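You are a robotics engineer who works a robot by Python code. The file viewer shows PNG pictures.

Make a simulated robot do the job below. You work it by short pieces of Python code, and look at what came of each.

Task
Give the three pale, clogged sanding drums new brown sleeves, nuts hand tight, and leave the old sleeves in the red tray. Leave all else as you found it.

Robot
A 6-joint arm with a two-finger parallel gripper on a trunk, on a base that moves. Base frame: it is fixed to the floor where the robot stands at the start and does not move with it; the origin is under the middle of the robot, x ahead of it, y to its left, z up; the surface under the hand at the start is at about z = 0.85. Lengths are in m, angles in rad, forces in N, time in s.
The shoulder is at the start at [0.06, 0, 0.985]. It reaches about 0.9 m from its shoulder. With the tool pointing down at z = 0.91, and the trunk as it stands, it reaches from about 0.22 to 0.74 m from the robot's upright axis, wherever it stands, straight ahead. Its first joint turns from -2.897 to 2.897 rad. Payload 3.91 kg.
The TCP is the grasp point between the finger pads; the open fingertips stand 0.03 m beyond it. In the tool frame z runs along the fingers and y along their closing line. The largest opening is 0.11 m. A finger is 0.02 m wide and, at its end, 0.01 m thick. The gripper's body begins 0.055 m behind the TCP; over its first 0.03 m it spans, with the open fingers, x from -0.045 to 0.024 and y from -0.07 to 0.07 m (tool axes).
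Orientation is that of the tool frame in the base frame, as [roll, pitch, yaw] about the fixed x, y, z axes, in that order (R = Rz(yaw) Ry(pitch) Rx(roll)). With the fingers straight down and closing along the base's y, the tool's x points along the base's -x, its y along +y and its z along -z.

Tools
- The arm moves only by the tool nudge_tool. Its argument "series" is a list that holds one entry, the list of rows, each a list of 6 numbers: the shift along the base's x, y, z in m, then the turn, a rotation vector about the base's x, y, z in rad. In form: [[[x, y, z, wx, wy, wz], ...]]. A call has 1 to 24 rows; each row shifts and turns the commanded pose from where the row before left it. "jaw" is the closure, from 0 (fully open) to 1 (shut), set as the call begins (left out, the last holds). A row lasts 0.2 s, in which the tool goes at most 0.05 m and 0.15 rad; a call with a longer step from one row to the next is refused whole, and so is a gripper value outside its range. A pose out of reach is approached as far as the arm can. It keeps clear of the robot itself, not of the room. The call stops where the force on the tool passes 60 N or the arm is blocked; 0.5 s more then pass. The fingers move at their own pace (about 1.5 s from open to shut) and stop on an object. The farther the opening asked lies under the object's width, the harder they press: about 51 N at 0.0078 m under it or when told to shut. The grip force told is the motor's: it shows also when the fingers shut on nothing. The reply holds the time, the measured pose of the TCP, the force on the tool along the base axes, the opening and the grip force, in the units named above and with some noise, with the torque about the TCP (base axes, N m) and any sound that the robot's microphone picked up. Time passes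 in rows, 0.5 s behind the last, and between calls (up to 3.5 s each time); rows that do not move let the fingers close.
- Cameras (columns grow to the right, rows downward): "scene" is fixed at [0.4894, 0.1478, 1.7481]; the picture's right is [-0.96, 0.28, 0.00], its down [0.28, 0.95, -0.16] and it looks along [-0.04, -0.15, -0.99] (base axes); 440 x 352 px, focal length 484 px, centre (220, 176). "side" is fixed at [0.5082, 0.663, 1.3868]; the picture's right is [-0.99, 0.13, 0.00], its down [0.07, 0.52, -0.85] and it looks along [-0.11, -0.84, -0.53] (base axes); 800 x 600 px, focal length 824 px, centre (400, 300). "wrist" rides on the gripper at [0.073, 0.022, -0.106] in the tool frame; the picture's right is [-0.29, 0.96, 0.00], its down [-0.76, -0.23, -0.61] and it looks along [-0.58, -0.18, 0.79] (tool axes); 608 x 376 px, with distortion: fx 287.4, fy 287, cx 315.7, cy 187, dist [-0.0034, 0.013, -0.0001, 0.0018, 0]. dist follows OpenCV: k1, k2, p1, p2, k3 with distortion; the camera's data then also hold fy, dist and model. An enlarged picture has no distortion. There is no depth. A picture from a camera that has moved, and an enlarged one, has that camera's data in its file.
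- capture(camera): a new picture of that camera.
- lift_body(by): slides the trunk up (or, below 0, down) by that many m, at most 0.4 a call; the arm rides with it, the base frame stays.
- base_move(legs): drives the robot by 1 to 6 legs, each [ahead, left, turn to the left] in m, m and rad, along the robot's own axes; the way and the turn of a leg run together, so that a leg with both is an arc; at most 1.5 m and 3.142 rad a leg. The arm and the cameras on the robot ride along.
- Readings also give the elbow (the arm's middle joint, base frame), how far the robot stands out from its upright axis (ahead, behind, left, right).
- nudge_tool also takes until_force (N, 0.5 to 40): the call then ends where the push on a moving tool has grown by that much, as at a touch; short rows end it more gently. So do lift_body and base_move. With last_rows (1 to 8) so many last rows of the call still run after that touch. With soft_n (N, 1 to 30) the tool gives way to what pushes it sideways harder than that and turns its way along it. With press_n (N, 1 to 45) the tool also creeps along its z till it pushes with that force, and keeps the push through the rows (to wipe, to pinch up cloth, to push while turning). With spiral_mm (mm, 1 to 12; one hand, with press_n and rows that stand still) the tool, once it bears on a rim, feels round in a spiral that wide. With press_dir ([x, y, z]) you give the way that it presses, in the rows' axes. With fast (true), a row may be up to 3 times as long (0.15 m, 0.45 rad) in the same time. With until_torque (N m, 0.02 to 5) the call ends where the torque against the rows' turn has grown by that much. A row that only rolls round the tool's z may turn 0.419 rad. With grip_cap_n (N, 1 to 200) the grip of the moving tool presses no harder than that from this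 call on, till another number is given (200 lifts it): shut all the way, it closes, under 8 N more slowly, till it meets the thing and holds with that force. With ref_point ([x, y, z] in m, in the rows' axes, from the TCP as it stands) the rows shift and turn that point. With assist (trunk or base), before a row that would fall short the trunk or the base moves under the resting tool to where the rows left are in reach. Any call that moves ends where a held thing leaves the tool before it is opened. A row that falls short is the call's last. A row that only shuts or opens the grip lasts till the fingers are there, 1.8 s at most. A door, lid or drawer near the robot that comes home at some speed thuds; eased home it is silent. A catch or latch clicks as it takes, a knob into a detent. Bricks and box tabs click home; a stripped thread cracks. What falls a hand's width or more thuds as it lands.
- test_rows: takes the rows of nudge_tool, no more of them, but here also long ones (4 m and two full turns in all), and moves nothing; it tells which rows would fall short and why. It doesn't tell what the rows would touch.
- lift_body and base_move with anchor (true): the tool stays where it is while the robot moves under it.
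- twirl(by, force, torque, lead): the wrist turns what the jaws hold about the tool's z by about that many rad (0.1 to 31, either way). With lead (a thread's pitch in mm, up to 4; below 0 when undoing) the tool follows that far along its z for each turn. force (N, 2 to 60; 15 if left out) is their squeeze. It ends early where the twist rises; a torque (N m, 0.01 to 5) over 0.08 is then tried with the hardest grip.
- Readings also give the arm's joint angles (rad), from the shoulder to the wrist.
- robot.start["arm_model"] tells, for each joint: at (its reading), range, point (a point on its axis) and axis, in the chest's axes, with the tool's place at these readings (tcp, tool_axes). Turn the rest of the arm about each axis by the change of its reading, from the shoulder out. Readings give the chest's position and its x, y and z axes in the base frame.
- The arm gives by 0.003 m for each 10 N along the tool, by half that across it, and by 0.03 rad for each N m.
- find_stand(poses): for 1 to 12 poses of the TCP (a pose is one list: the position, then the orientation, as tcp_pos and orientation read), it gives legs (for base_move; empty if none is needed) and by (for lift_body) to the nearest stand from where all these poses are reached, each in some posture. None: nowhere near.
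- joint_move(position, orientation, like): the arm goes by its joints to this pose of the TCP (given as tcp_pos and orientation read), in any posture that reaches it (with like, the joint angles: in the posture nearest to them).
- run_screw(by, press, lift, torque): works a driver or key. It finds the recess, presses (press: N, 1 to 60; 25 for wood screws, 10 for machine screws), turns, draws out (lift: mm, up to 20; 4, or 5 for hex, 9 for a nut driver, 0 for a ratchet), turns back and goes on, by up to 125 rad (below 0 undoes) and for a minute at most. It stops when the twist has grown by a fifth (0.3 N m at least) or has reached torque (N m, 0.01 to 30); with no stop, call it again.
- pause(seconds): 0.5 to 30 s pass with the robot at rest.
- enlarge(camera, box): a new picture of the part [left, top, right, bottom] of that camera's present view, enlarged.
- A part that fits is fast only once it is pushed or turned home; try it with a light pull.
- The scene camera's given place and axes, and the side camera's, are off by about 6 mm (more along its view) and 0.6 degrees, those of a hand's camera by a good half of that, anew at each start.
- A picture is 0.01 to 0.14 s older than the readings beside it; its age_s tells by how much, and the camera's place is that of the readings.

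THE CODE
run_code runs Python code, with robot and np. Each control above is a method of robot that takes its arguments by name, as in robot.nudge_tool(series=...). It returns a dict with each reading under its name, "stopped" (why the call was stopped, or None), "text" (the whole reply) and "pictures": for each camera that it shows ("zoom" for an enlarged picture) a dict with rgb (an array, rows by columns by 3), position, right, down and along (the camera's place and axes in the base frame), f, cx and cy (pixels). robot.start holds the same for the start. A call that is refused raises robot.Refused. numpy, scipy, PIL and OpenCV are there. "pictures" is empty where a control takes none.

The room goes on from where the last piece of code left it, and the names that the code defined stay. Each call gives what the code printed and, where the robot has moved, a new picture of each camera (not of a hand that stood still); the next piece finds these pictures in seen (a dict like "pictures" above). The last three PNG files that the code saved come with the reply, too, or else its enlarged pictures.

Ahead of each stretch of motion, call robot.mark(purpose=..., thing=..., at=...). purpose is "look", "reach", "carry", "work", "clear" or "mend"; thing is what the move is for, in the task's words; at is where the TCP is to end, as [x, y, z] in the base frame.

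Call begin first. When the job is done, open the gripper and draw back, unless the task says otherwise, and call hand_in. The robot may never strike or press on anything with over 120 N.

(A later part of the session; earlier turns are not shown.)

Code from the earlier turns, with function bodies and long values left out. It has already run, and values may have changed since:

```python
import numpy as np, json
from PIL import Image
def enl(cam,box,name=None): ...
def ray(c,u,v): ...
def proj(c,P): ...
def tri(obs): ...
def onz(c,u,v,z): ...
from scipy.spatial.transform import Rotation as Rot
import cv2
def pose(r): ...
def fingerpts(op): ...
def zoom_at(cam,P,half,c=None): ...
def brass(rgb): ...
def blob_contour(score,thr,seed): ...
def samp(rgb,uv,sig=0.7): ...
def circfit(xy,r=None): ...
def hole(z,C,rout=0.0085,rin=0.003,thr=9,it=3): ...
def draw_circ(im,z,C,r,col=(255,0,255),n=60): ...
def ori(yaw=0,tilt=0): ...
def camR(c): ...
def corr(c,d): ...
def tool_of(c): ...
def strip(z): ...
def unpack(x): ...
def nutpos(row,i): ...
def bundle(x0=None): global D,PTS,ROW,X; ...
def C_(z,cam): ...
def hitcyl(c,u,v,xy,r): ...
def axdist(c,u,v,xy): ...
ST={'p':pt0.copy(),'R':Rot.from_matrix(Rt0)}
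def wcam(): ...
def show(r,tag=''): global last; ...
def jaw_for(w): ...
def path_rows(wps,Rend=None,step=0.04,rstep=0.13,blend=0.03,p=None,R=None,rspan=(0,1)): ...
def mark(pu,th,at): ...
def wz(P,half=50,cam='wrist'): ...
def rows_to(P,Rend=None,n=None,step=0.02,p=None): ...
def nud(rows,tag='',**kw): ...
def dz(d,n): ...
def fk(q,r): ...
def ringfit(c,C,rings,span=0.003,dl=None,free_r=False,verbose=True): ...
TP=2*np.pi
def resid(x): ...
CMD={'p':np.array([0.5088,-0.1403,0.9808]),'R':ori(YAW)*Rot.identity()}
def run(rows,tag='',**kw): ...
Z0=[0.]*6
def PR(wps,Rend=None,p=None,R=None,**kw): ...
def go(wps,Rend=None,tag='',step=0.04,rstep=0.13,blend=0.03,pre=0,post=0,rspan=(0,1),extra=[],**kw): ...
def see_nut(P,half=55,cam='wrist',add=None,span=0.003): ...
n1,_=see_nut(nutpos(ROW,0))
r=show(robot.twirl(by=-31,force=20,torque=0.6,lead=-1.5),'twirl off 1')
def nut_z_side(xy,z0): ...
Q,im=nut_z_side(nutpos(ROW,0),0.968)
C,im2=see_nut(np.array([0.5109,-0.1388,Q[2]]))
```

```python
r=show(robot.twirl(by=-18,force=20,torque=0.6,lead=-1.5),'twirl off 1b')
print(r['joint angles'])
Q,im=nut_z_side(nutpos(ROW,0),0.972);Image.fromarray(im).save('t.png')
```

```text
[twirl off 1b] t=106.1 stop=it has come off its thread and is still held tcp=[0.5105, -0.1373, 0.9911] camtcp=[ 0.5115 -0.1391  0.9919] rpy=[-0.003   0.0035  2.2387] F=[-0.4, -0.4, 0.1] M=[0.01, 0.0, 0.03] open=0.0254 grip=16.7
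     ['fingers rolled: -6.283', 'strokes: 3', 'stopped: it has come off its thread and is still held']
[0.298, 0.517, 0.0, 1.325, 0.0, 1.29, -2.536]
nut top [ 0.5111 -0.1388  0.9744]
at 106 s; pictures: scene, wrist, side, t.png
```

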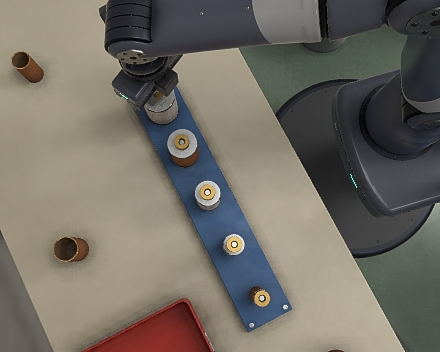

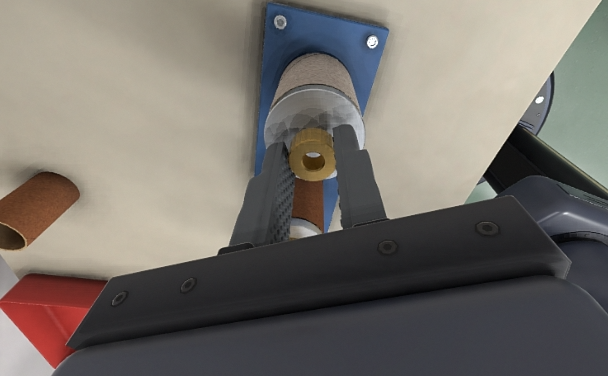

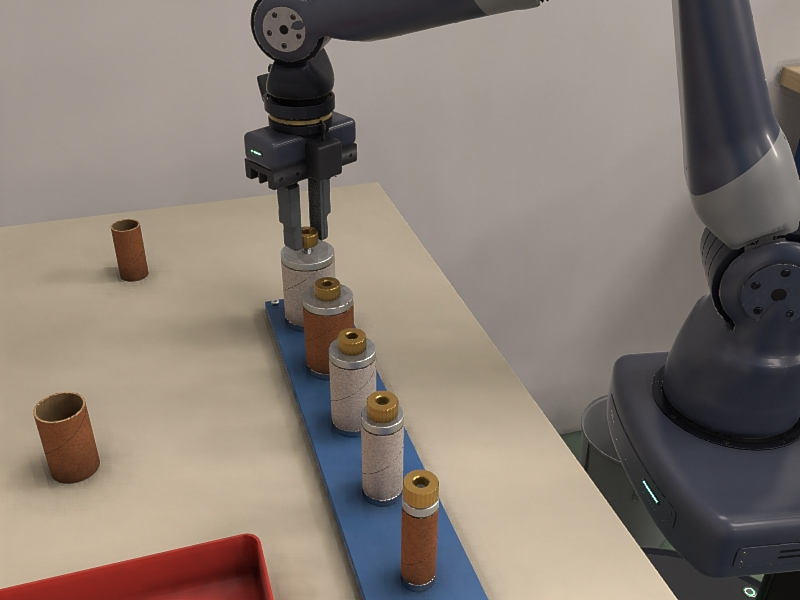

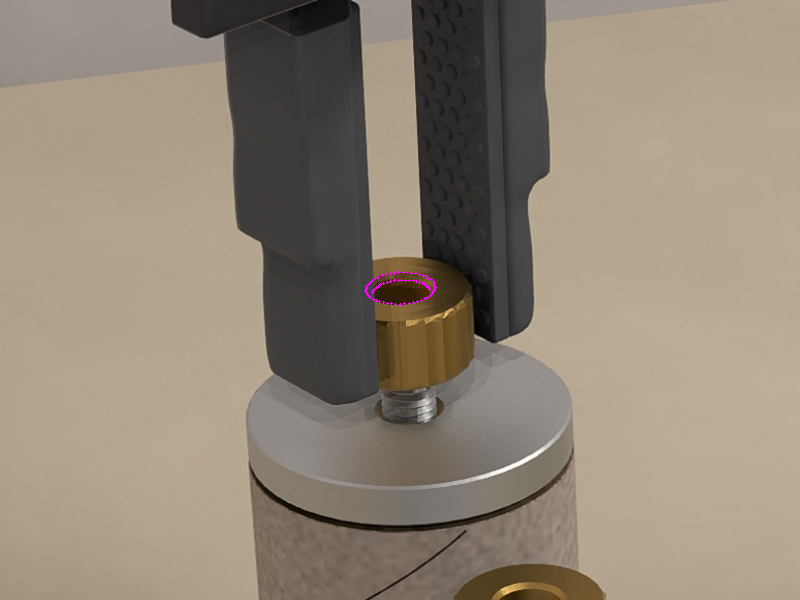

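```python
U=np.array([np.cos(ROW[2]),np.sin(ROW[2]),0]); NR=np.array([-U[1],U[0],0]); print(U,NR)
YW=float(ROW[2])
def at(P,z): return np.array([P[0],P[1],z])
def trim(g=0.4):
    "blend the measured pose into my record of the commanded one (free air only)"
    CMD['p']=CMD['p']+g*(ST['p']-CMD['p']); CMD['R']=Rot.from_rotvec(g*(ST['R']*CMD['R'].inv()).as_rotvec())*CMD['R']
DR={i:nutpos(ROW,i) for i in range(5)}; DR[0]=np.array([0.5109,-0.1388,0.9641])
def parks(i): return DR[i]+0.128*NR-0.03*U, DR[i]+0.128*NR+0.035*U
pn,pw=parks(0); print(pn,pw)
CMD['p']=np.array([0.5109,-0.1388,0.9915]); CMD['R']=ori(2.238)
mark('carry','nut of the big pale drum',at(pn,0.882))
go([at(DR[0],1.025),at(pn,1.025),at(pn,0.887)],ori(YW),'nut1 to park',step=0.03,blend=0.025,rspan=(0.08,0.75),post=1)
run(dz(-0.0009,10),'nut1 down',until_force=2.5)
```

```text
[-0.1871  0.9823  0.    ] [-0.9823 -0.1871  0.    ]
[ 0.3908 -0.1922  0.9641] [ 0.3786 -0.1284  0.9641]
[nut1 to park] t=108.9 stop=None tcp=[0.3911, -0.1915, 0.8868] camtcp=[ 0.3904 -0.1901  0.8873] rpy=[-0.0023  0.0015  1.7627] F=[0.6, 0.3, -0.9] M=[0.02, -0.03, -0.01] open=0.0249 grip=49.1
     ["joints allow a turn about the tool's z of: [5.236, -0.698]"]
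     cmd [ 0.3908 -0.1922  0.887 ] meas-cmd mm [-0.4  2.1  0.3] rot [-0.001  -0.0025  0.0036]
[nut1 down] t=111.5 stop=stopped in row 10: the force on the tool changed by as much as was asked; the commanded pose now lies on the row's line, as far along as the tool got tcp=[0.3911, -0.1923, 0.8809] camtcp=[ 0.3908 -0.1924  0.881 ] rpy=[-0.0031  0.001   1.7636] F=[0.5, 0.6, 0.8] M=[0.01, -0.03, -0.06] open=0.0249 grip=48.4
     ["joints allow a turn about the tool's z of: [5.236, -0.698]", "stopped in row 10: the force on the tool changed by as much as was asked; the commanded pose now lies on the row's line, as far along as the tool got"]
     cmd [ 0.3908 -0.1922  0.881 ] meas-cmd mm [ 0.1 -0.2  0. ] rot [-0.0004 -0.0033  0.0046]
at 111 s; pictures: scene, wrist, side
```

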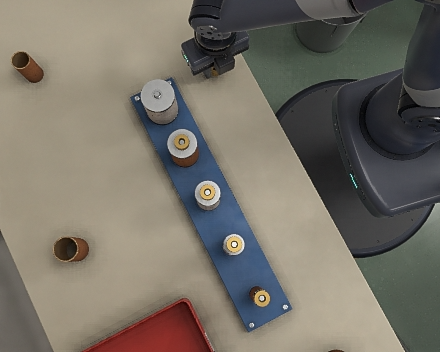

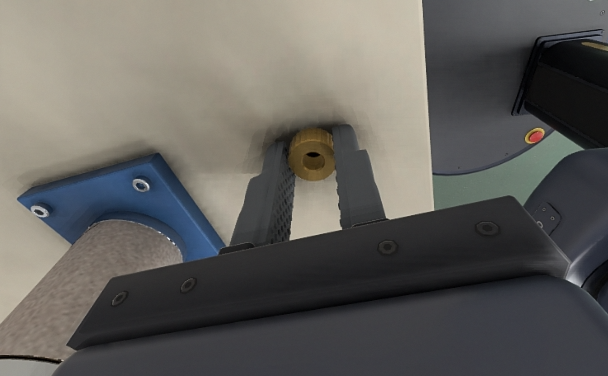

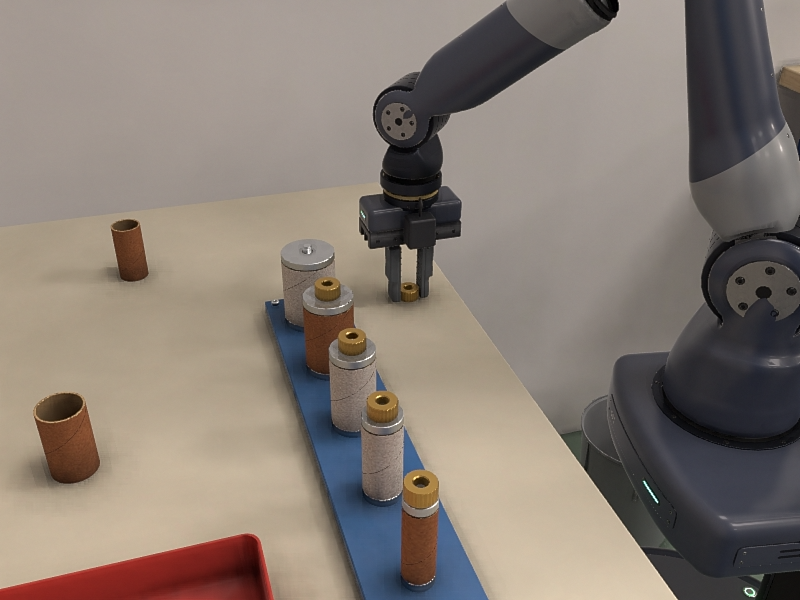

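```python
C,im=see_nut(at(pn,0.8642))
PK={('nut',0):CMD['p'].copy()}
mark('reach','washer of the big pale drum',at(DR[0],0.9748))
go([at(pn,1.015),at(DR[0],1.015),at(DR[0],0.9748)],ori(YW),'to washer1',step=0.035,pre=2,post=2,jaw=jaw_for(0.076))
def side_view(P,half=66,name='t.png',pts=None):
    z,c=wz(P,half,'side'); im=z['rgb'].copy()
    if pts is not None:
        for u,v in proj(c,pts): cv2.circle(im,(int(u),int(v)),1,(255,0,255),-1)
    Image.fromarray(im).save(name); return c
def tips(p=None,R=None,op=None):
    p=CMD['p'] if p is None else p; R=(CMD['R'] if R is None else R).as_matrix(); op=op or last['opening']
    return np.array([p+R@[x,sy*(op/2+0.0004),0.03] for sy in(-1,1) for x in np.linspace(-.01,.01,7)])
def ring(C,r,n=48): 
    th=np.linspace(0,TP,n,endpoint=False); return np.array(C)+r*np.stack([np.cos(th),np.sin(th),0*th],1)
c=side_view(at(DR[0],0.95),pts=np.vstack([tips(),ring(at(DR[0],0.943),0.0293),ring(at(DR[0],0.951),0.0293)]))
```

```text
nut at [ 0.391  -0.1934  0.8642] off [ 0.21 -1.16  0.  ] from tcp [  0.16  -0.96 -16.8 ]
[to washer1] t=115.0 stop=None tcp=[0.51, -0.1394, 0.9728] camtcp=[ 0.5091 -0.1397  0.9737] rpy=[-0.0071  0.0021  1.7583] F=[-0.4, -0.2, 0.0] M=[0.0, 0.01, -0.03] open=0.076 grip=0.0
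     ['mean force: [0.21, -0.18, -0.47]', "joints allow a turn about the tool's z of: [5.061, -0.873]"]
     cmd [ 0.5109 -0.1388  0.9748] meas-cmd mm [-1.8 -0.9 -1.1] rot [-0.0007 -0.0074 -0.0007]
at 115 s; pictures: scene, wrist, side, t.png
```

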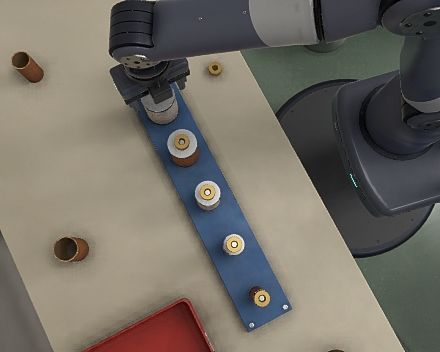

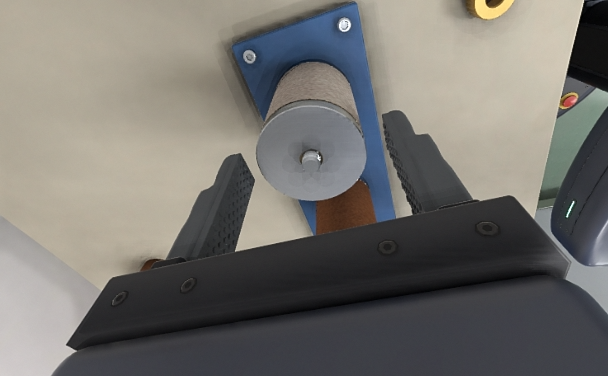

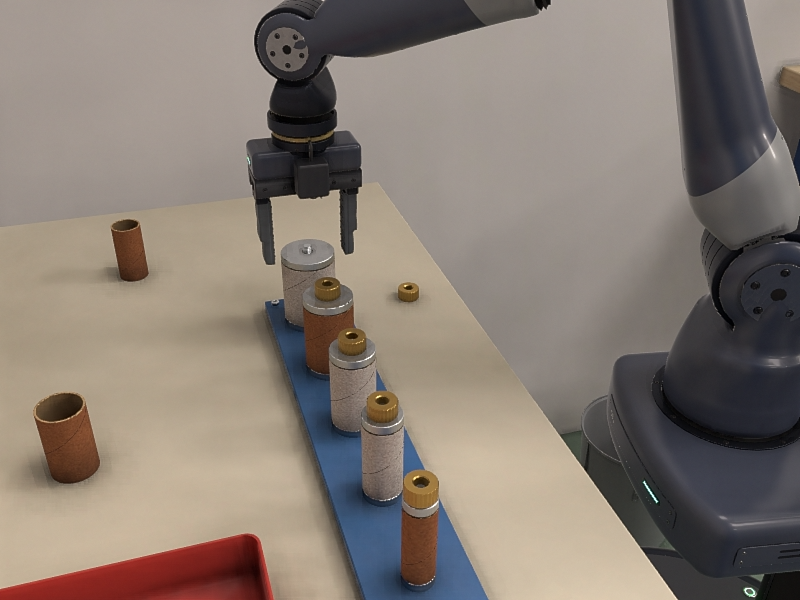

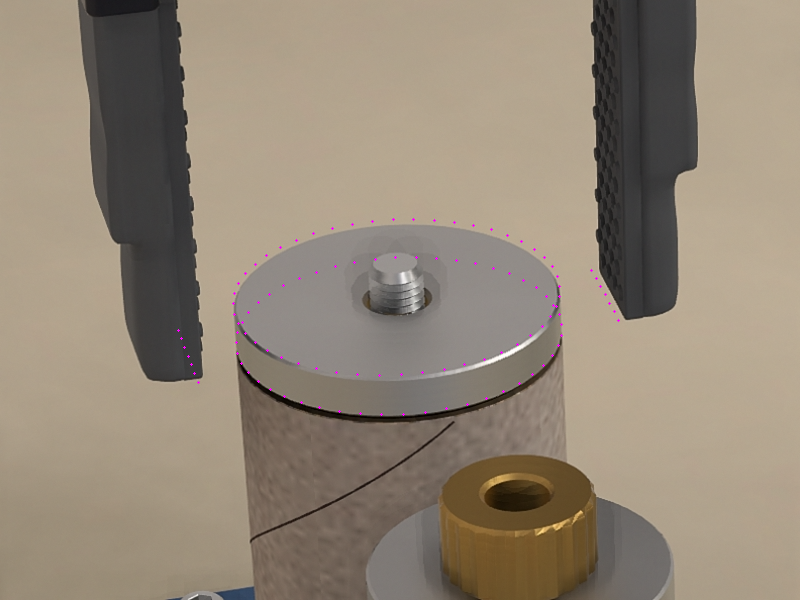

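```python
RW={0:0.0293,2:0.0213,3:0.0173}
def see_washer(P,r,half=None,cam='wrist',span=0.003):
    half=half or int(r*3400+10)
    z,c=wz(P,half,cam); v=np.array(P)-c['position']; a=np.arctan2(v[1],v[0])
    C,dr,im=ringfit(c,P,[(r,-0.0005,a-1.5,a+1.5),(r-0.0005,0,a+1.7,a+TP-1.7),(r,-0.0005,a+1.7,a+TP-1.7)],span,free_r=True)
    print('washer at',C,'dr',round(dr*1000,2),'off',((C-P)*1000).round(2),'from tcp',((C-ST['p'])*1000).round(2))
    return C,im
C,im=see_washer(at(DR[0],0.951),RW[0]); Image.fromarray(im).save('t.png')
C,im=see_nut(at(pn,0.8642),cam='side',half=66)
C,im=see_nut(at(pn,0.8642),cam='scene',half=36)
```

```text
washer at [ 0.5104 -0.1388  0.951 ] dr -0.25 off [-0.48  0.04  0.  ] from tcp [  1.35   0.94 -22.71]
nut at [ 0.3922 -0.1919  0.8642] off [1.42 0.29 0.  ] from tcp [-116.87  -52.23 -109.51]
nut at [ 0.3921 -0.1924  0.8642] off [ 1.35 -0.15  0.  ] from tcp [-116.94  -52.67 -109.51]
at 115 s; pictures: t.png
```

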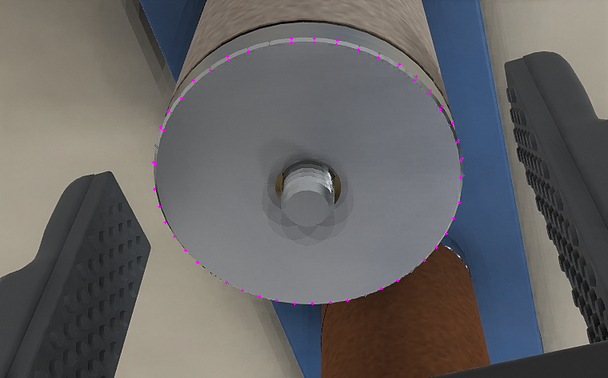

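```python
trim(0.65)
go([at(DR[0],0.9748)],ori(YW),'grip washer1',post=5,jaw=1.0,grip_cap_n=20)
C,im=see_washer(at(DR[0],0.951),RW[0])
c=side_view(at(DR[0],0.95),pts=tips())
```

```text
[grip washer1] t=116.4 stop=None tcp=[0.511, -0.1393, 0.9741] camtcp=[ 0.5105 -0.1389  0.9761] rpy=[0.0018 0.0025 1.7586] F=[0.4, -1.3, 2.8] M=[0.01, -0.03, -0.07] open=0.0579 grip=19.5
     ['mean force: [-0.24, -0.23, 0.65]', "joints allow a turn about the tool's z of: [5.061, -0.873]"]
     cmd [ 0.5109 -0.1388  0.9748] meas-cmd mm [-0.4 -0.1  1.3] rot [-0.0028  0.0013 -0.0004]
washer at [ 0.5104 -0.1385  0.951 ] dr -0.01 off [-0.49  0.34  0.  ] from tcp [ -0.12   0.47 -25.08]
at 116 s; pictures: scene, wrist, side, t.png
```

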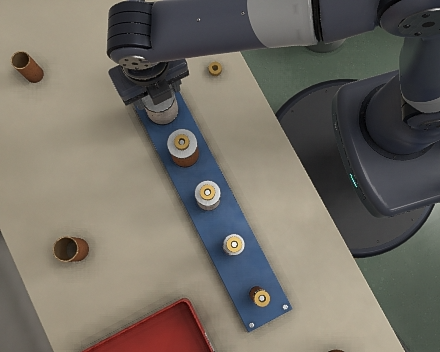

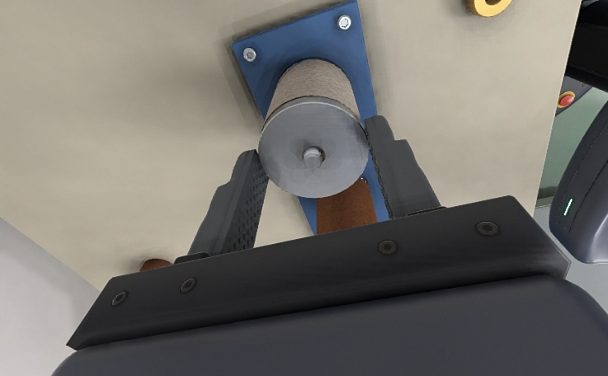

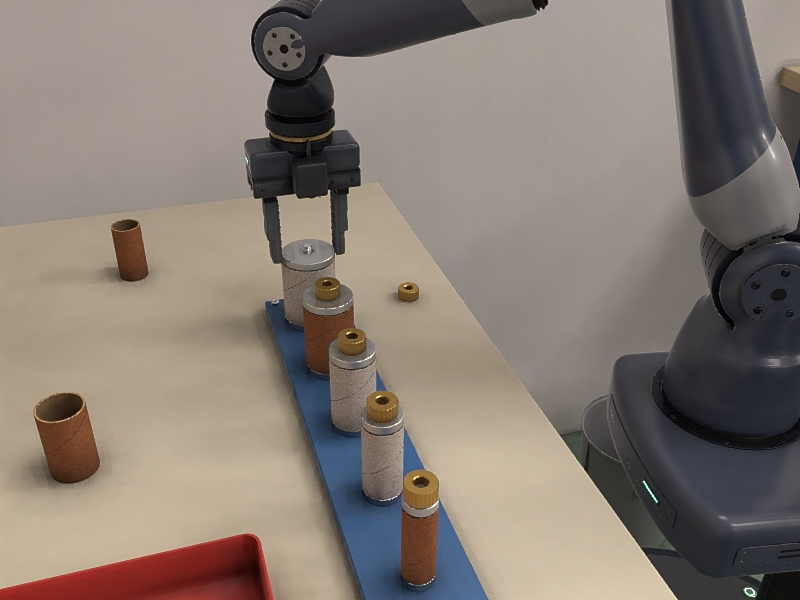

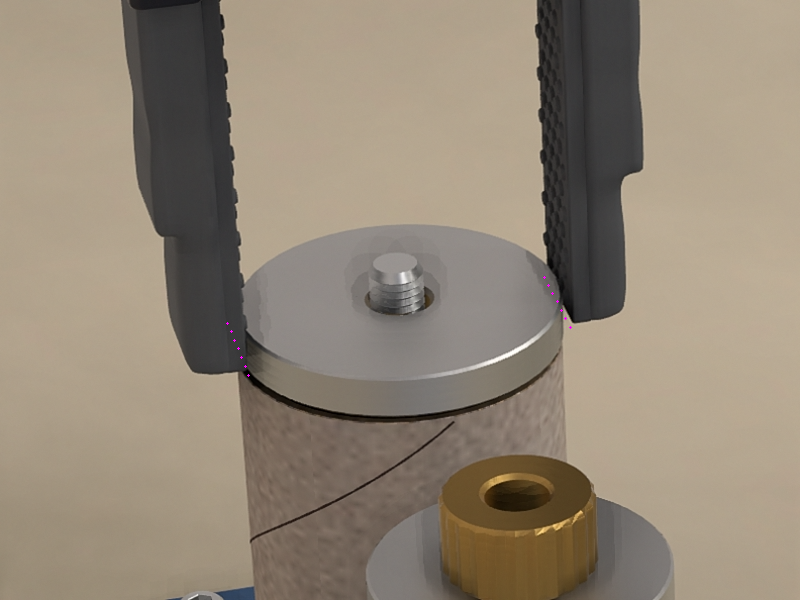

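```python
mark('carry','washer of the big pale drum',at(pw,0.883))
run(dz(0.003,2)+dz(0.006,3),'lift washer1')
c=side_view(at(DR[0],0.955))
```

```text
[lift washer1] t=117.8 stop=None tcp=[0.513, -0.1391, 0.9989] camtcp=[ 0.5128 -0.1397  0.9995] rpy=[0.0024 0.0024 1.7587] F=[-0.4, 0.7, -0.7] M=[0.0, -0.01, -0.02] open=0.0581 grip=19.4
     ["joints allow a turn about the tool's z of: [5.061, -0.873]"]
     cmd [ 0.5109 -0.1388  0.9988] meas-cmd mm [ 1.9 -0.9  0.7] rot [-0.0028  0.0019 -0.0003]
at 118 s; pictures: scene, wrist, side, t.png
```

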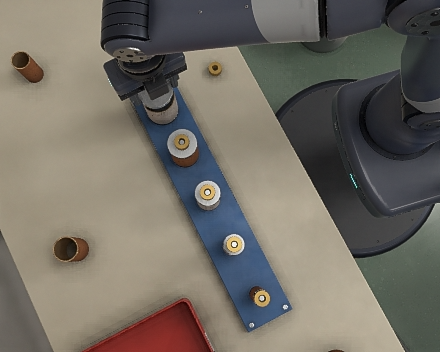

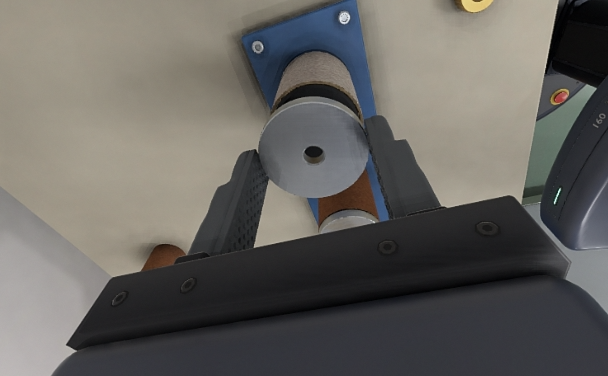

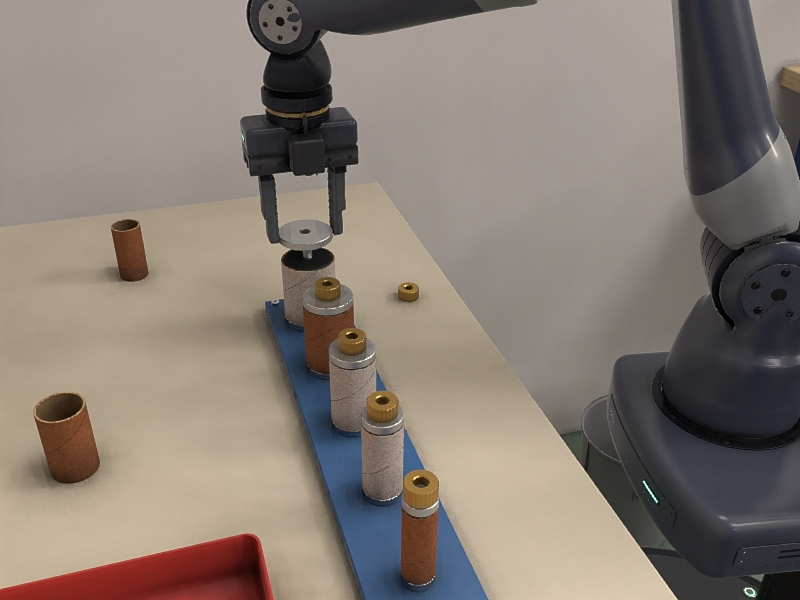

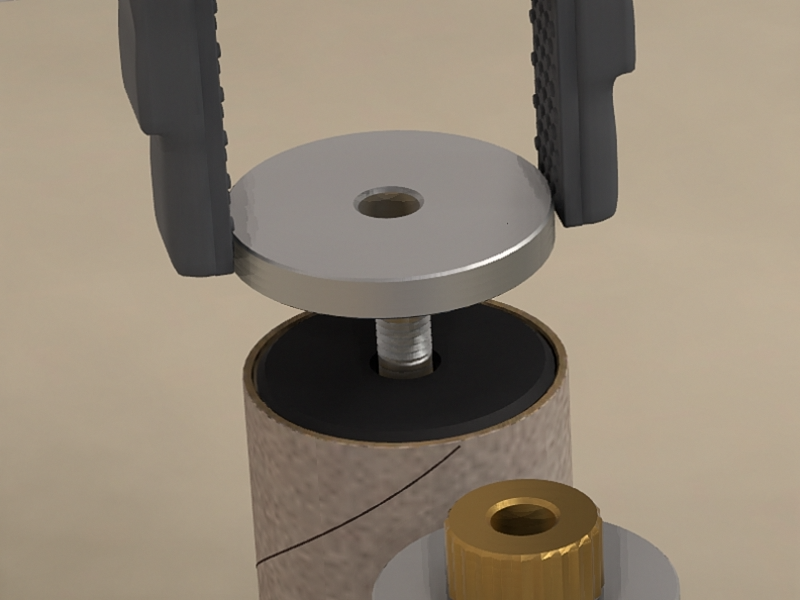

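```python
go([at(DR[0],1.008),at(pw,1.008),at(pw,0.890)],ori(YW),'washer1 to park',step=0.03,blend=0.02,extra=dz(-0.002,2)+dz(-0.001,3),post=2)
```

```text
[washer1 to park] t=121.3 stop=None tcp=[0.3807, -0.1272, 0.8839] camtcp=[ 0.3799 -0.1294  0.8841] rpy=[0.003  0.0017 1.7582] F=[0.4, 0.8, -1.0] M=[0.01, 0.04, 0.03] open=0.0581 grip=19.2
     ['mean force: [-0.37, 0.47, -0.87]', "joints allow a turn about the tool's z of: [5.061, -0.873]"]
     cmd [ 0.3786 -0.1284  0.883 ] meas-cmd mm [ 1.3 -1.   1.1] rot [-0.0023  0.0027 -0.0009]
at 121 s; pictures: scene, wrist, side
```

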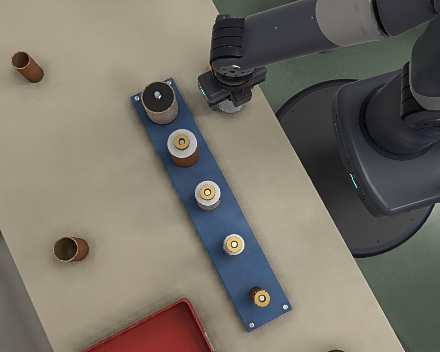

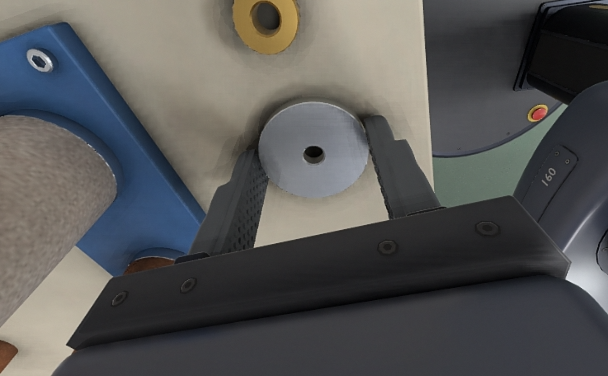

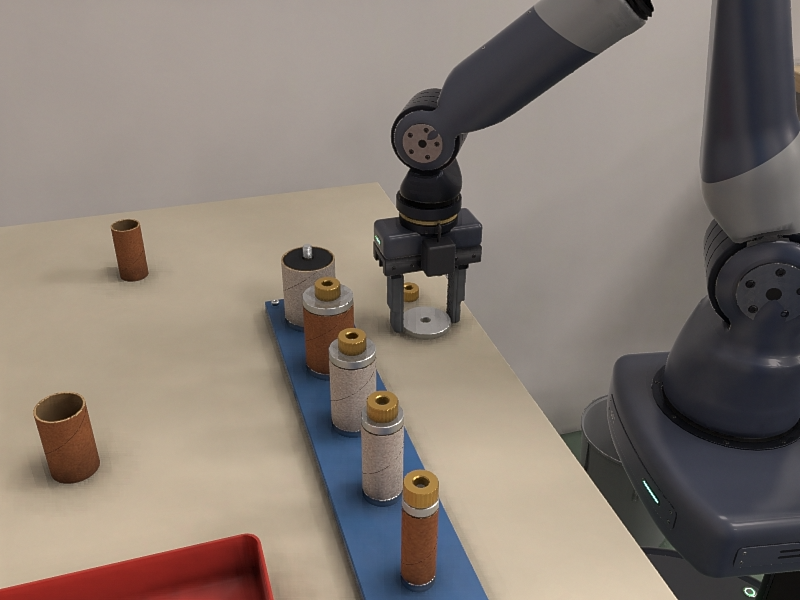

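```python
trim(0.6)
run(dz(-0.0006,3),'washer1 down',post=None) if False else run(dz(-0.0006,3)+[Z0]*2,'washer1 down')
PK['washer',0]=CMD['p'].copy()
mark('reach','old sleeve of the big pale drum',at(DR[0],0.945))
go([at(pw,1.015),at(DR[0],1.015),at(DR[0],0.945)],ori(YW),'to sleeve1',step=0.035,pre=2,post=2,jaw=jaw_for(0.078))
def see_sleeve(P,r,half=None,cam='wrist',span=0.004,arc=(0,TP)):
    half=half or int(r*3800+14)
    z,c=wz(P,half,cam)
    C,dr,im=ringfit(c,P,[(r,0,*arc),(r-0.0018,0,*arc)],span,free_r=True)
    print('sleeve at',C,'dr',round(dr*1000,2),'off',((C-P)*1000).round(2),'from tcp',((C-ST['p'])*1000).round(2))
    return C,im
C,im=see_sleeve(at(DR[0],0.9415),RW[0]); Image.fromarray(im).save('t.png')
```

```text
[washer1 down] t=122.4 stop=None tcp=[0.3793, -0.1275, 0.8823] camtcp=[ 0.3803 -0.1278  0.8834] rpy=[0.0005 0.0029 1.7587] F=[-0.2, 0.1, -0.1] M=[-0.02, 0.0, -0.02] open=0.0581 grip=19.6
     ['mean force: [0.1, -0.26, -0.27]', "joints allow a turn about the tool's z of: [5.061, -0.873]"]
     cmd [ 0.3794 -0.129   0.8819] meas-cmd mm [0.9 1.1 1.5] rot [-0.0016 -0.0016  0.0002]
[to sleeve1] t=126.2 stop=None tcp=[0.5119, -0.1394, 0.9463] camtcp=[ 0.5112 -0.1378  0.9455] rpy=[0.0005 0.0035 1.7587] F=[0.2, -0.4, 0.0] M=[-0.04, 0.02, 0.0] open=0.0779 grip=0.0
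     ['mean force: [0.15, 0.05, -0.35]', "joints allow a turn about the tool's z of: [5.061, -0.873]"]
     cmd [ 0.5109 -0.1388  0.945 ] meas-cmd mm [0.3 1.  0.5] rot [-0.0035 -0.0002 -0.0003]
sleeve at [ 0.5109 -0.139   0.9415] dr -0.08 off [-0.03 -0.18  0.  ] from tcp [-0.31 -1.19 -4.04]
at 126 s; pictures: scene, wrist, side, t.png
```

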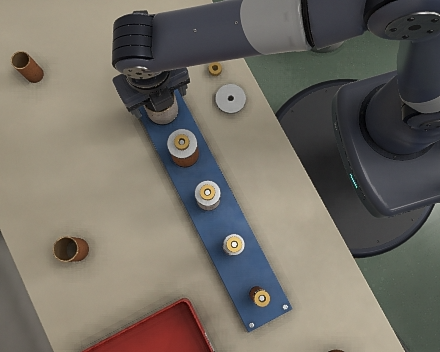

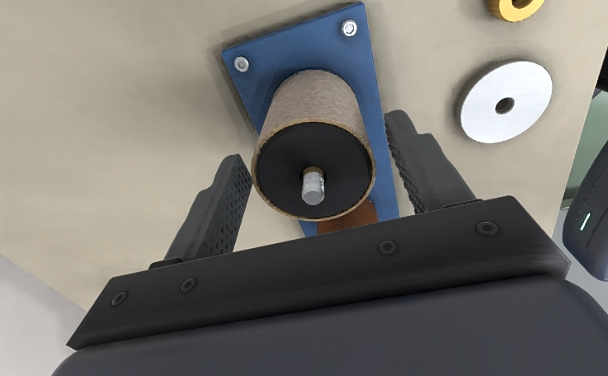

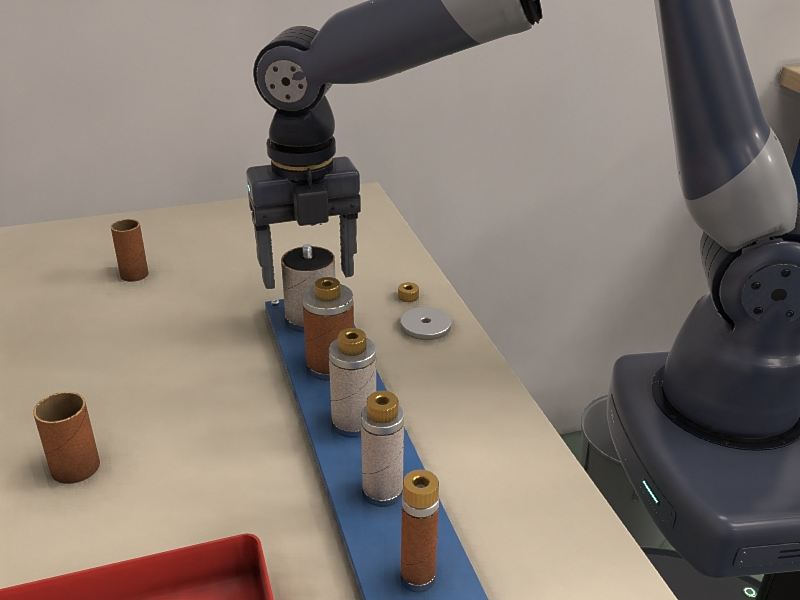

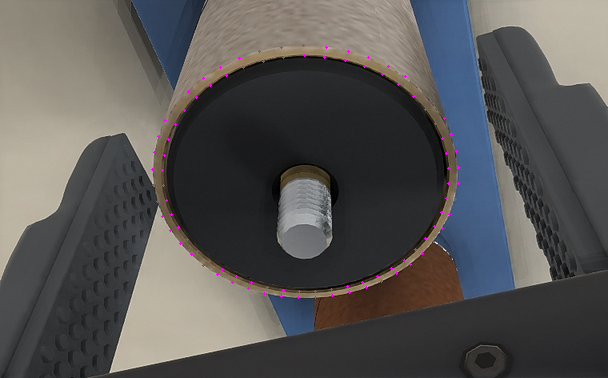

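```python
trim(0.5)
go([at(DR[0],0.945)],ori(YW),'grip old1',post=5,jaw=1.0,grip_cap_n=14)
mark('work','old sleeve of the big pale drum',at(DR[0],1.05))
run(dz(0.002,3)+dz(0.004,5),'pull old1',until_force=15)
c=side_view(at(DR[0],0.93),half=100)
```

```text
[grip old1] t=127.9 stop=None tcp=[0.5124, -0.1391, 0.9465] camtcp=[ 0.5105 -0.1378  0.9463] rpy=[-0.0034 -0.0007  1.7596] F=[-0.1, -0.1, 0.6] M=[-0.02, 0.03, 0.0] open=0.0586 grip=8.9
     ['mean force: [-0.06, 0.1, 0.05]', "joints allow a turn about the tool's z of: [5.061, -0.873]"]
     cmd [ 0.5109 -0.1388  0.945 ] meas-cmd mm [-0.4  1.   1.3] rot [ 0.0013 -0.0032  0.0006]
[pull old1] t=130.0 stop=None tcp=[0.5122, -0.1385, 0.9707] camtcp=[ 0.5114 -0.1393  0.9717] rpy=[-0.0021  0.0012  1.7599] F=[-1.6, -0.6, -1.2] M=[0.0, 0.04, -0.01] open=0.0586 grip=9.0
     ["joints allow a turn about the tool's z of: [5.061, -0.873]"]
     cmd [ 0.5109 -0.1388  0.971 ] meas-cmd mm [ 0.5 -0.5  0.7] rot [-0.0008 -0.0023  0.0008]
at 130 s; pictures: scene, wrist, side, t.png
```

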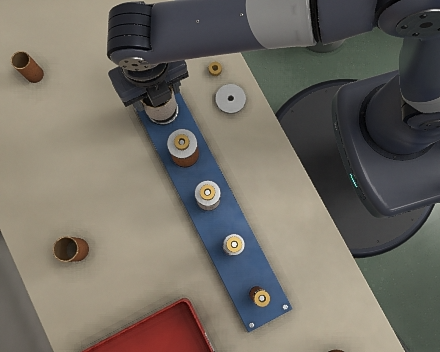

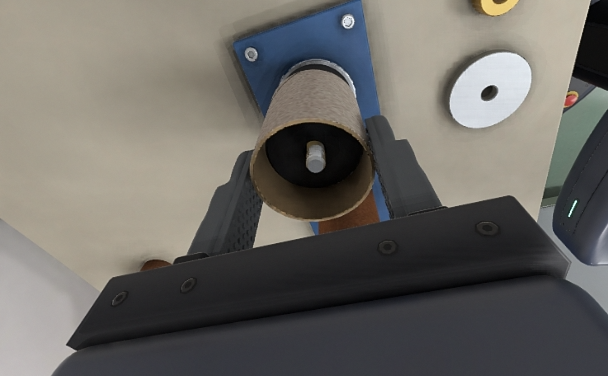

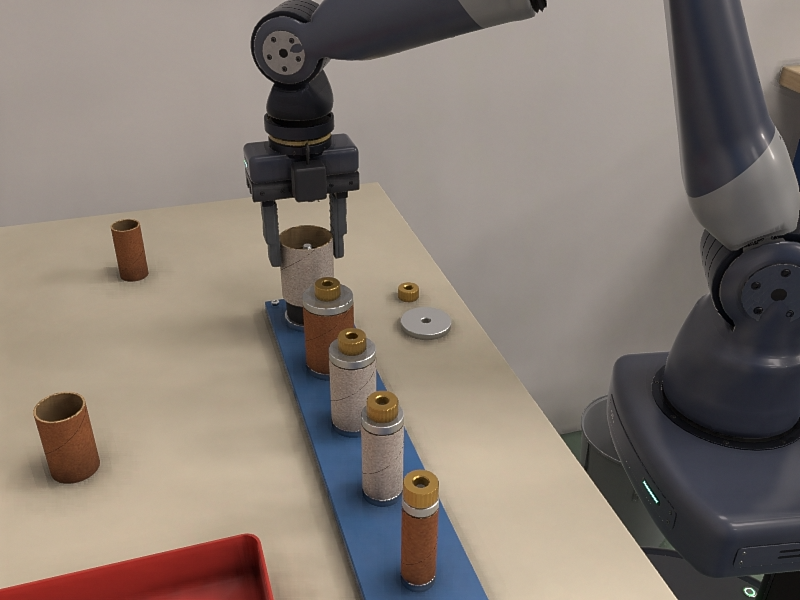

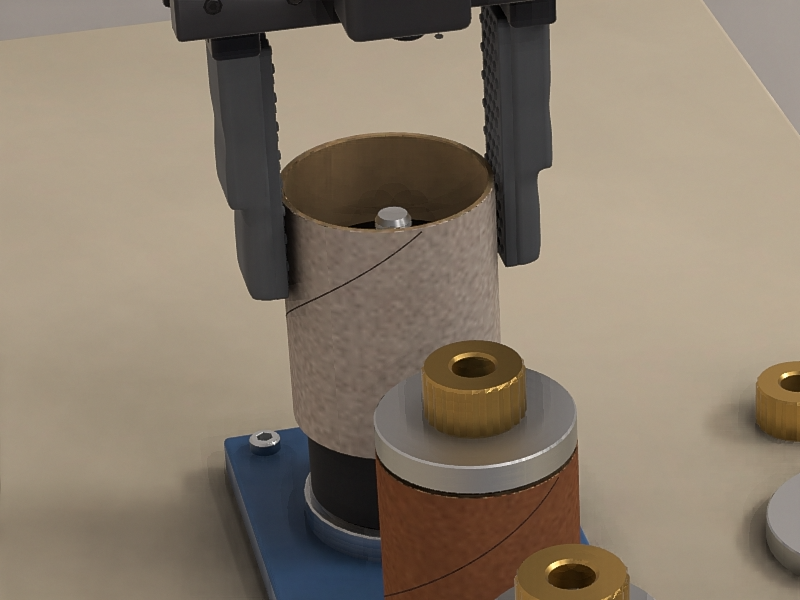

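```python
TC=np.array([0.561,0.206,0]); TA=np.array([0.982,0.19,0]); TB=np.array([-0.19,0.982,0])
t1=TC+0.075*TA+0.075*TB; print(t1)
mark('carry','old sleeve of the big pale drum',at(t1,0.93))
rows=dz(0.012,4)
rows+=PR([at(DR[0],1.062),[0.57,0.06,1.062],at(t1,1.0)],ori(YW),p=CMD['p']+[0,0,0.048],step=0.045,blend=0.03)+[Z0]
print(len(rows),robot.test_rows(series=[rows])['text'])
run(rows,'old1 to tray')
```

```text
[0.6204 0.2939 0.    ]
18 every row is in reach
[old1 to tray] t=134.4 stop=None tcp=[0.6209, 0.2932, 0.9948] camtcp=[0.6203 0.2931 0.9971] rpy=[-0.0039  0.001   1.7591] F=[0.4, 0.1, -1.0] M=[0.01, 0.02, 0.0] open=0.0586 grip=8.4
     ["joints allow a turn about the tool's z of: [4.189, -1.745]"]
     cmd [0.6204 0.2939 1.    ] meas-cmd mm [-0.1 -0.8 -2.9] rot [-0.0003 -0.004   0.0001]
at 134 s; pictures: scene, wrist, side
```

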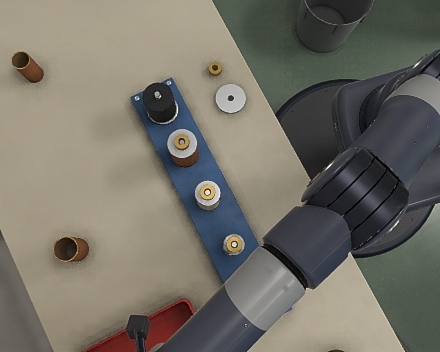

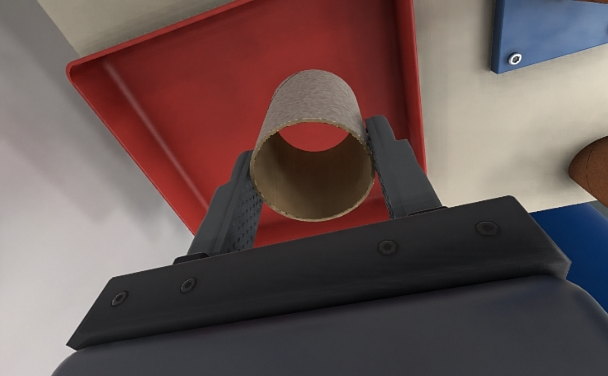

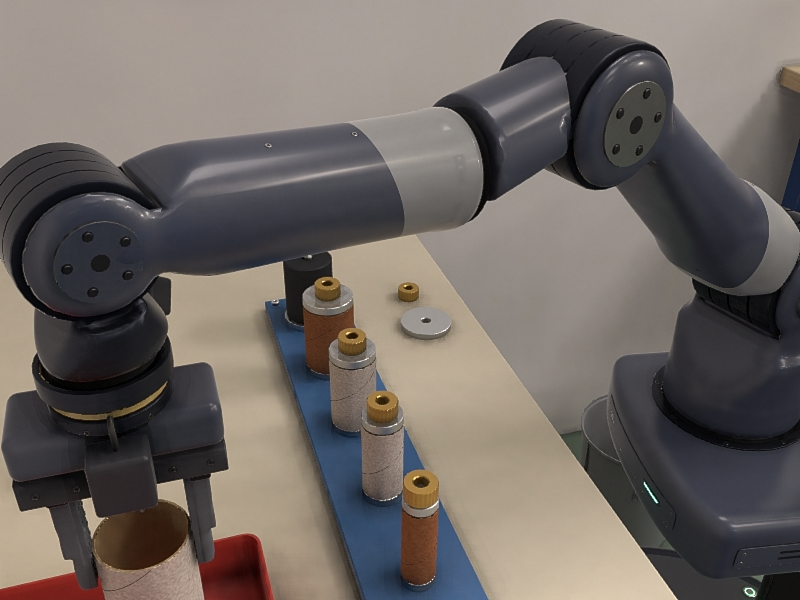

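```python
c=corr(ST['c'],D['wrist'])
for u,v in [(68,68),(196,236),(412,2),(426,172),(228,3)]:
    P=onz(c,u,v,0.891); print('rim',P,(P-TC)@TA,(P-TC)@TB)
for u,v in [(108,66),(258,225),(386,200)]:
    P=onz(c,u,v,0.853); print('floor',P,(P-TC)@TA,(P-TC)@TB)
print('table far',onz(c,560,207,0.851), 'N3',onz(c,569,172,0.851))
z=enl('wrist',[480,100,608,240],'n3w')
```

```text
rim [0.7912 0.2534 0.891 ] 0.23508538488650876 0.0028016542243325575
rim [0.7627 0.4301 0.891 ] 0.2406128305010863 0.18171133774494108
rim [0.5537 0.2381 0.891 ] -0.0010319910292219342 0.03291840420886382
rim [0.5283 0.3696 0.891 ] -0.0010441148138189327 0.16690487469559914
rim [0.6675 0.227  0.891 ] 0.10861973533925341 0.00037732671904201683
floor [0.7896 0.2623 0.853 ] 0.2351506985560282 0.011886613324922649
floor [0.7074 0.4573 0.853 ] 0.19148493471560363 0.21901346642997754
floor [0.5536 0.4324 0.853 ] 0.03570695901294092 0.22377058750641543
table far [0.351  0.4652 0.851 ] N3 [0.3621 0.4142 0.851 ]
2.70 times; it has an f, cx and cy of its own (378, 608, 3) 776.4 -239.6 234.5
at 134 s; pictures: 127_zoom.png
```

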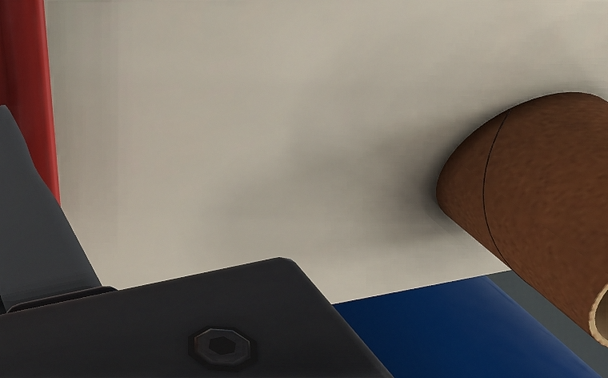

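```python
t1=TC+0.07*TA+0.16*TB
mark('carry','old sleeve of the big pale drum',at(t1,0.929))
go([at(t1,0.975),at(t1,0.936)],ori(YW),'old1 in tray',step=0.025,blend=0.025)
run(dz(-0.001,13),'old1 down',until_force=2.0)
```

```text
[old1 in tray] t=136.2 stop=None tcp=[0.6008, 0.3783, 0.9341] camtcp=[0.5998 0.378  0.9367] rpy=[-0.005   0.0045  1.7588] F=[-0.3, 0.2, -0.5] M=[0.04, 0.01, 0.01] open=0.0586 grip=8.2
     ["joints allow a turn about the tool's z of: [4.014, -1.745]"]
     cmd [0.5993 0.3764 0.936 ] meas-cmd mm [0.4 1.6 0.7] rot [-0.0035 -0.0058 -0.0003]
[old1 down] t=138.5 stop=stopped in row 9: the force on the tool changed by as much as was asked; the commanded pose now lies on the row's line, as far along as the tool got tcp=[0.5981, 0.376, 0.9282] camtcp=[0.5991 0.376  0.9288] rpy=[-0.0044  0.0026  1.7577] F=[0.4, -0.9, 1.6] M=[0.0, 0.0, -0.01] open=0.0586 grip=8.9
     ["joints allow a turn about the tool's z of: [4.014, -1.745]", "stopped in row 9: the force on the tool changed by as much as was asked; the commanded pose now lies on the row's line, as far along as the tool got"]
     cmd [0.5993 0.3764 0.9288] meas-cmd mm [-0.2 -0.4  0. ] rot [-0.0017 -0.0048 -0.0013]
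at 139 s; pictures: scene, wrist, side
```

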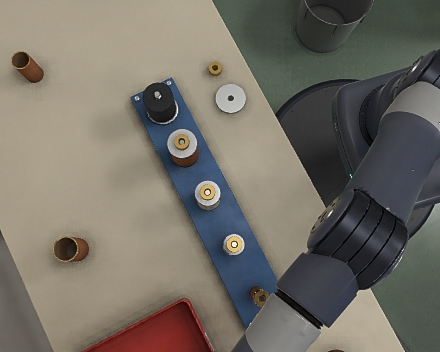

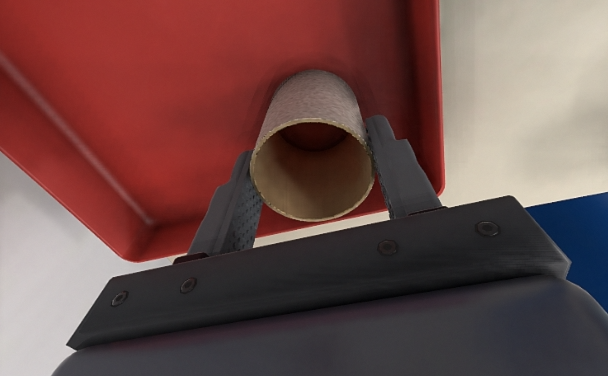

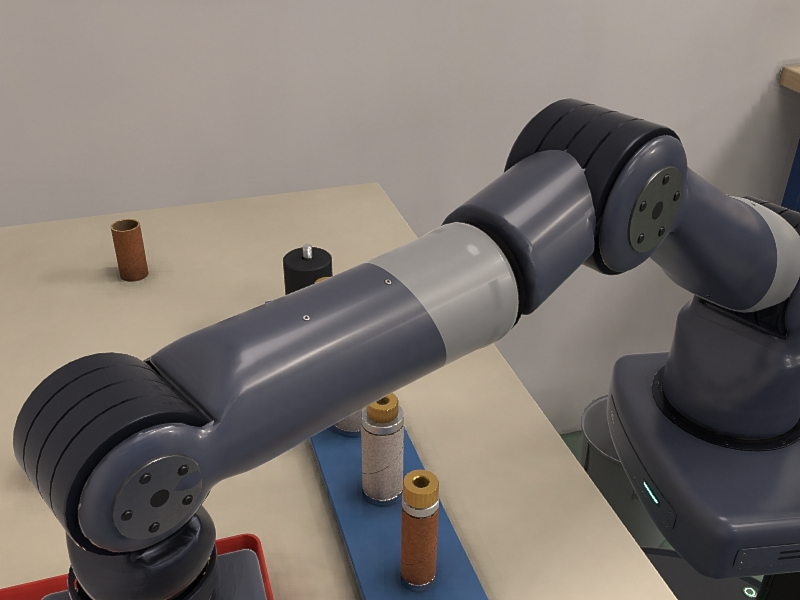

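```python
N3=np.array([0.339,0.398,0.9222])
mark('reach','big new brown sleeve',at(N3,0.926))
go([at(t1,0.99),at(N3+[0.02,-0.004,0],0.99),at(N3,0.968)],ori(YW),'to N3',step=0.04,pre=2,post=2,jaw=jaw_for(0.082))
C,im=see_sleeve(N3,RW[0],span=0.008); Image.fromarray(im).save('t.png')
```

```text
[to N3] t=142.5 stop=None tcp=[0.3398, 0.3987, 0.9678] camtcp=[0.3396 0.4002 0.9681] rpy=[-0.0029  0.0026  1.759 ] F=[-0.7, 0.2, -0.3] M=[-0.01, 0.01, 0.02] open=0.0817 grip=0.1
     ['mean force: [-0.33, 0.02, -0.38]', "joints allow a turn about the tool's z of: [3.665, -2.094]"]
     cmd [0.339 0.398 0.968] meas-cmd mm [0.6 2.2 0.1] rot [-0.002  -0.0034 -0.0001]
sleeve at [0.3401 0.4013 0.9222] dr -0.27 off [1.07 3.27 0.  ] from tcp [  0.47   1.11 -45.87]
at 143 s; pictures: scene, wrist, side, t.png
```

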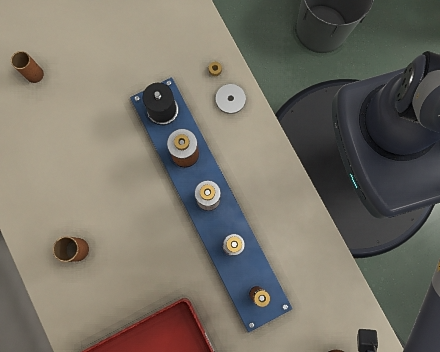

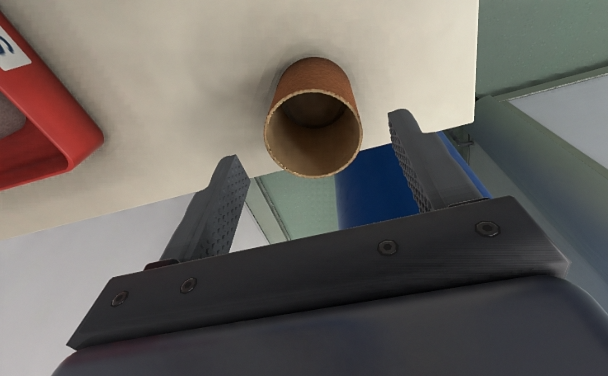

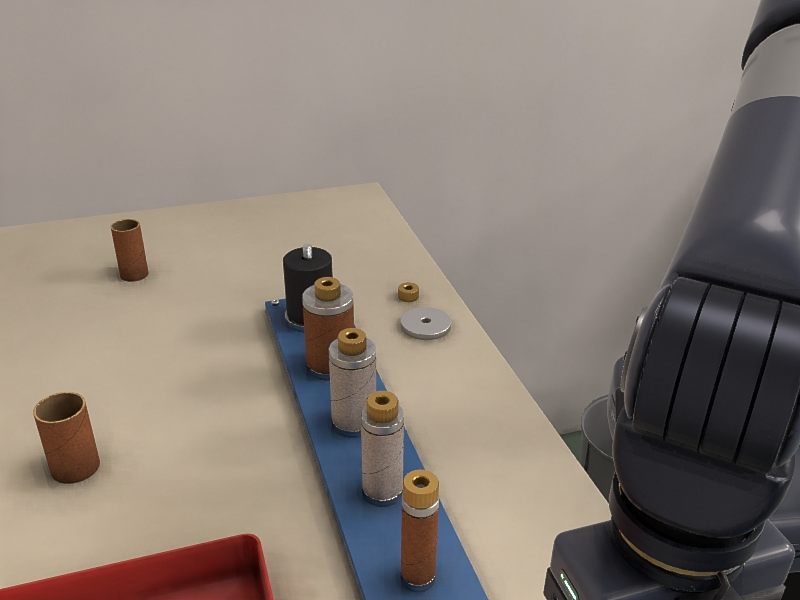

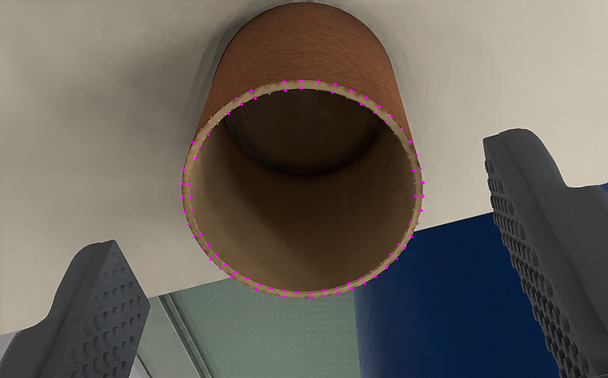

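```python
N3,_=see_sleeve(at(C,0.9212),RW[0])
trim(0.5)
go([at(N3,0.9255)],ori(YW),'down N3',step=0.015,post=1)
C,im=see_sleeve(N3,RW[0]); Image.fromarray(im).save('t.png')
```

```text
sleeve at [0.3402 0.4018 0.9212] dr -0.1 off [0.09 0.49 0.  ] from tcp [  0.56   1.59 -46.87]
[down N3] t=143.6 stop=None tcp=[0.3401, 0.4029, 0.928] camtcp=[0.3398 0.4016 0.9263] rpy=[-0.0029  0.0036  1.7585] F=[-0.4, 0.0, 0.7] M=[0.02, 0.01, 0.02] open=0.0817 grip=0.0
     ["joints allow a turn about the tool's z of: [3.665, -2.094]"]
     cmd [0.3402 0.4018 0.9255] meas-cmd mm [-0.3 -0.2  0.8] rot [-0.003  -0.0036 -0.0005]
sleeve at [0.3396 0.4004 0.9212] dr -0.18 off [-0.54 -1.34  0.  ] from tcp [-0.23 -1.14 -5.1 ]
at 144 s; pictures: scene, wrist, side, t.png
```

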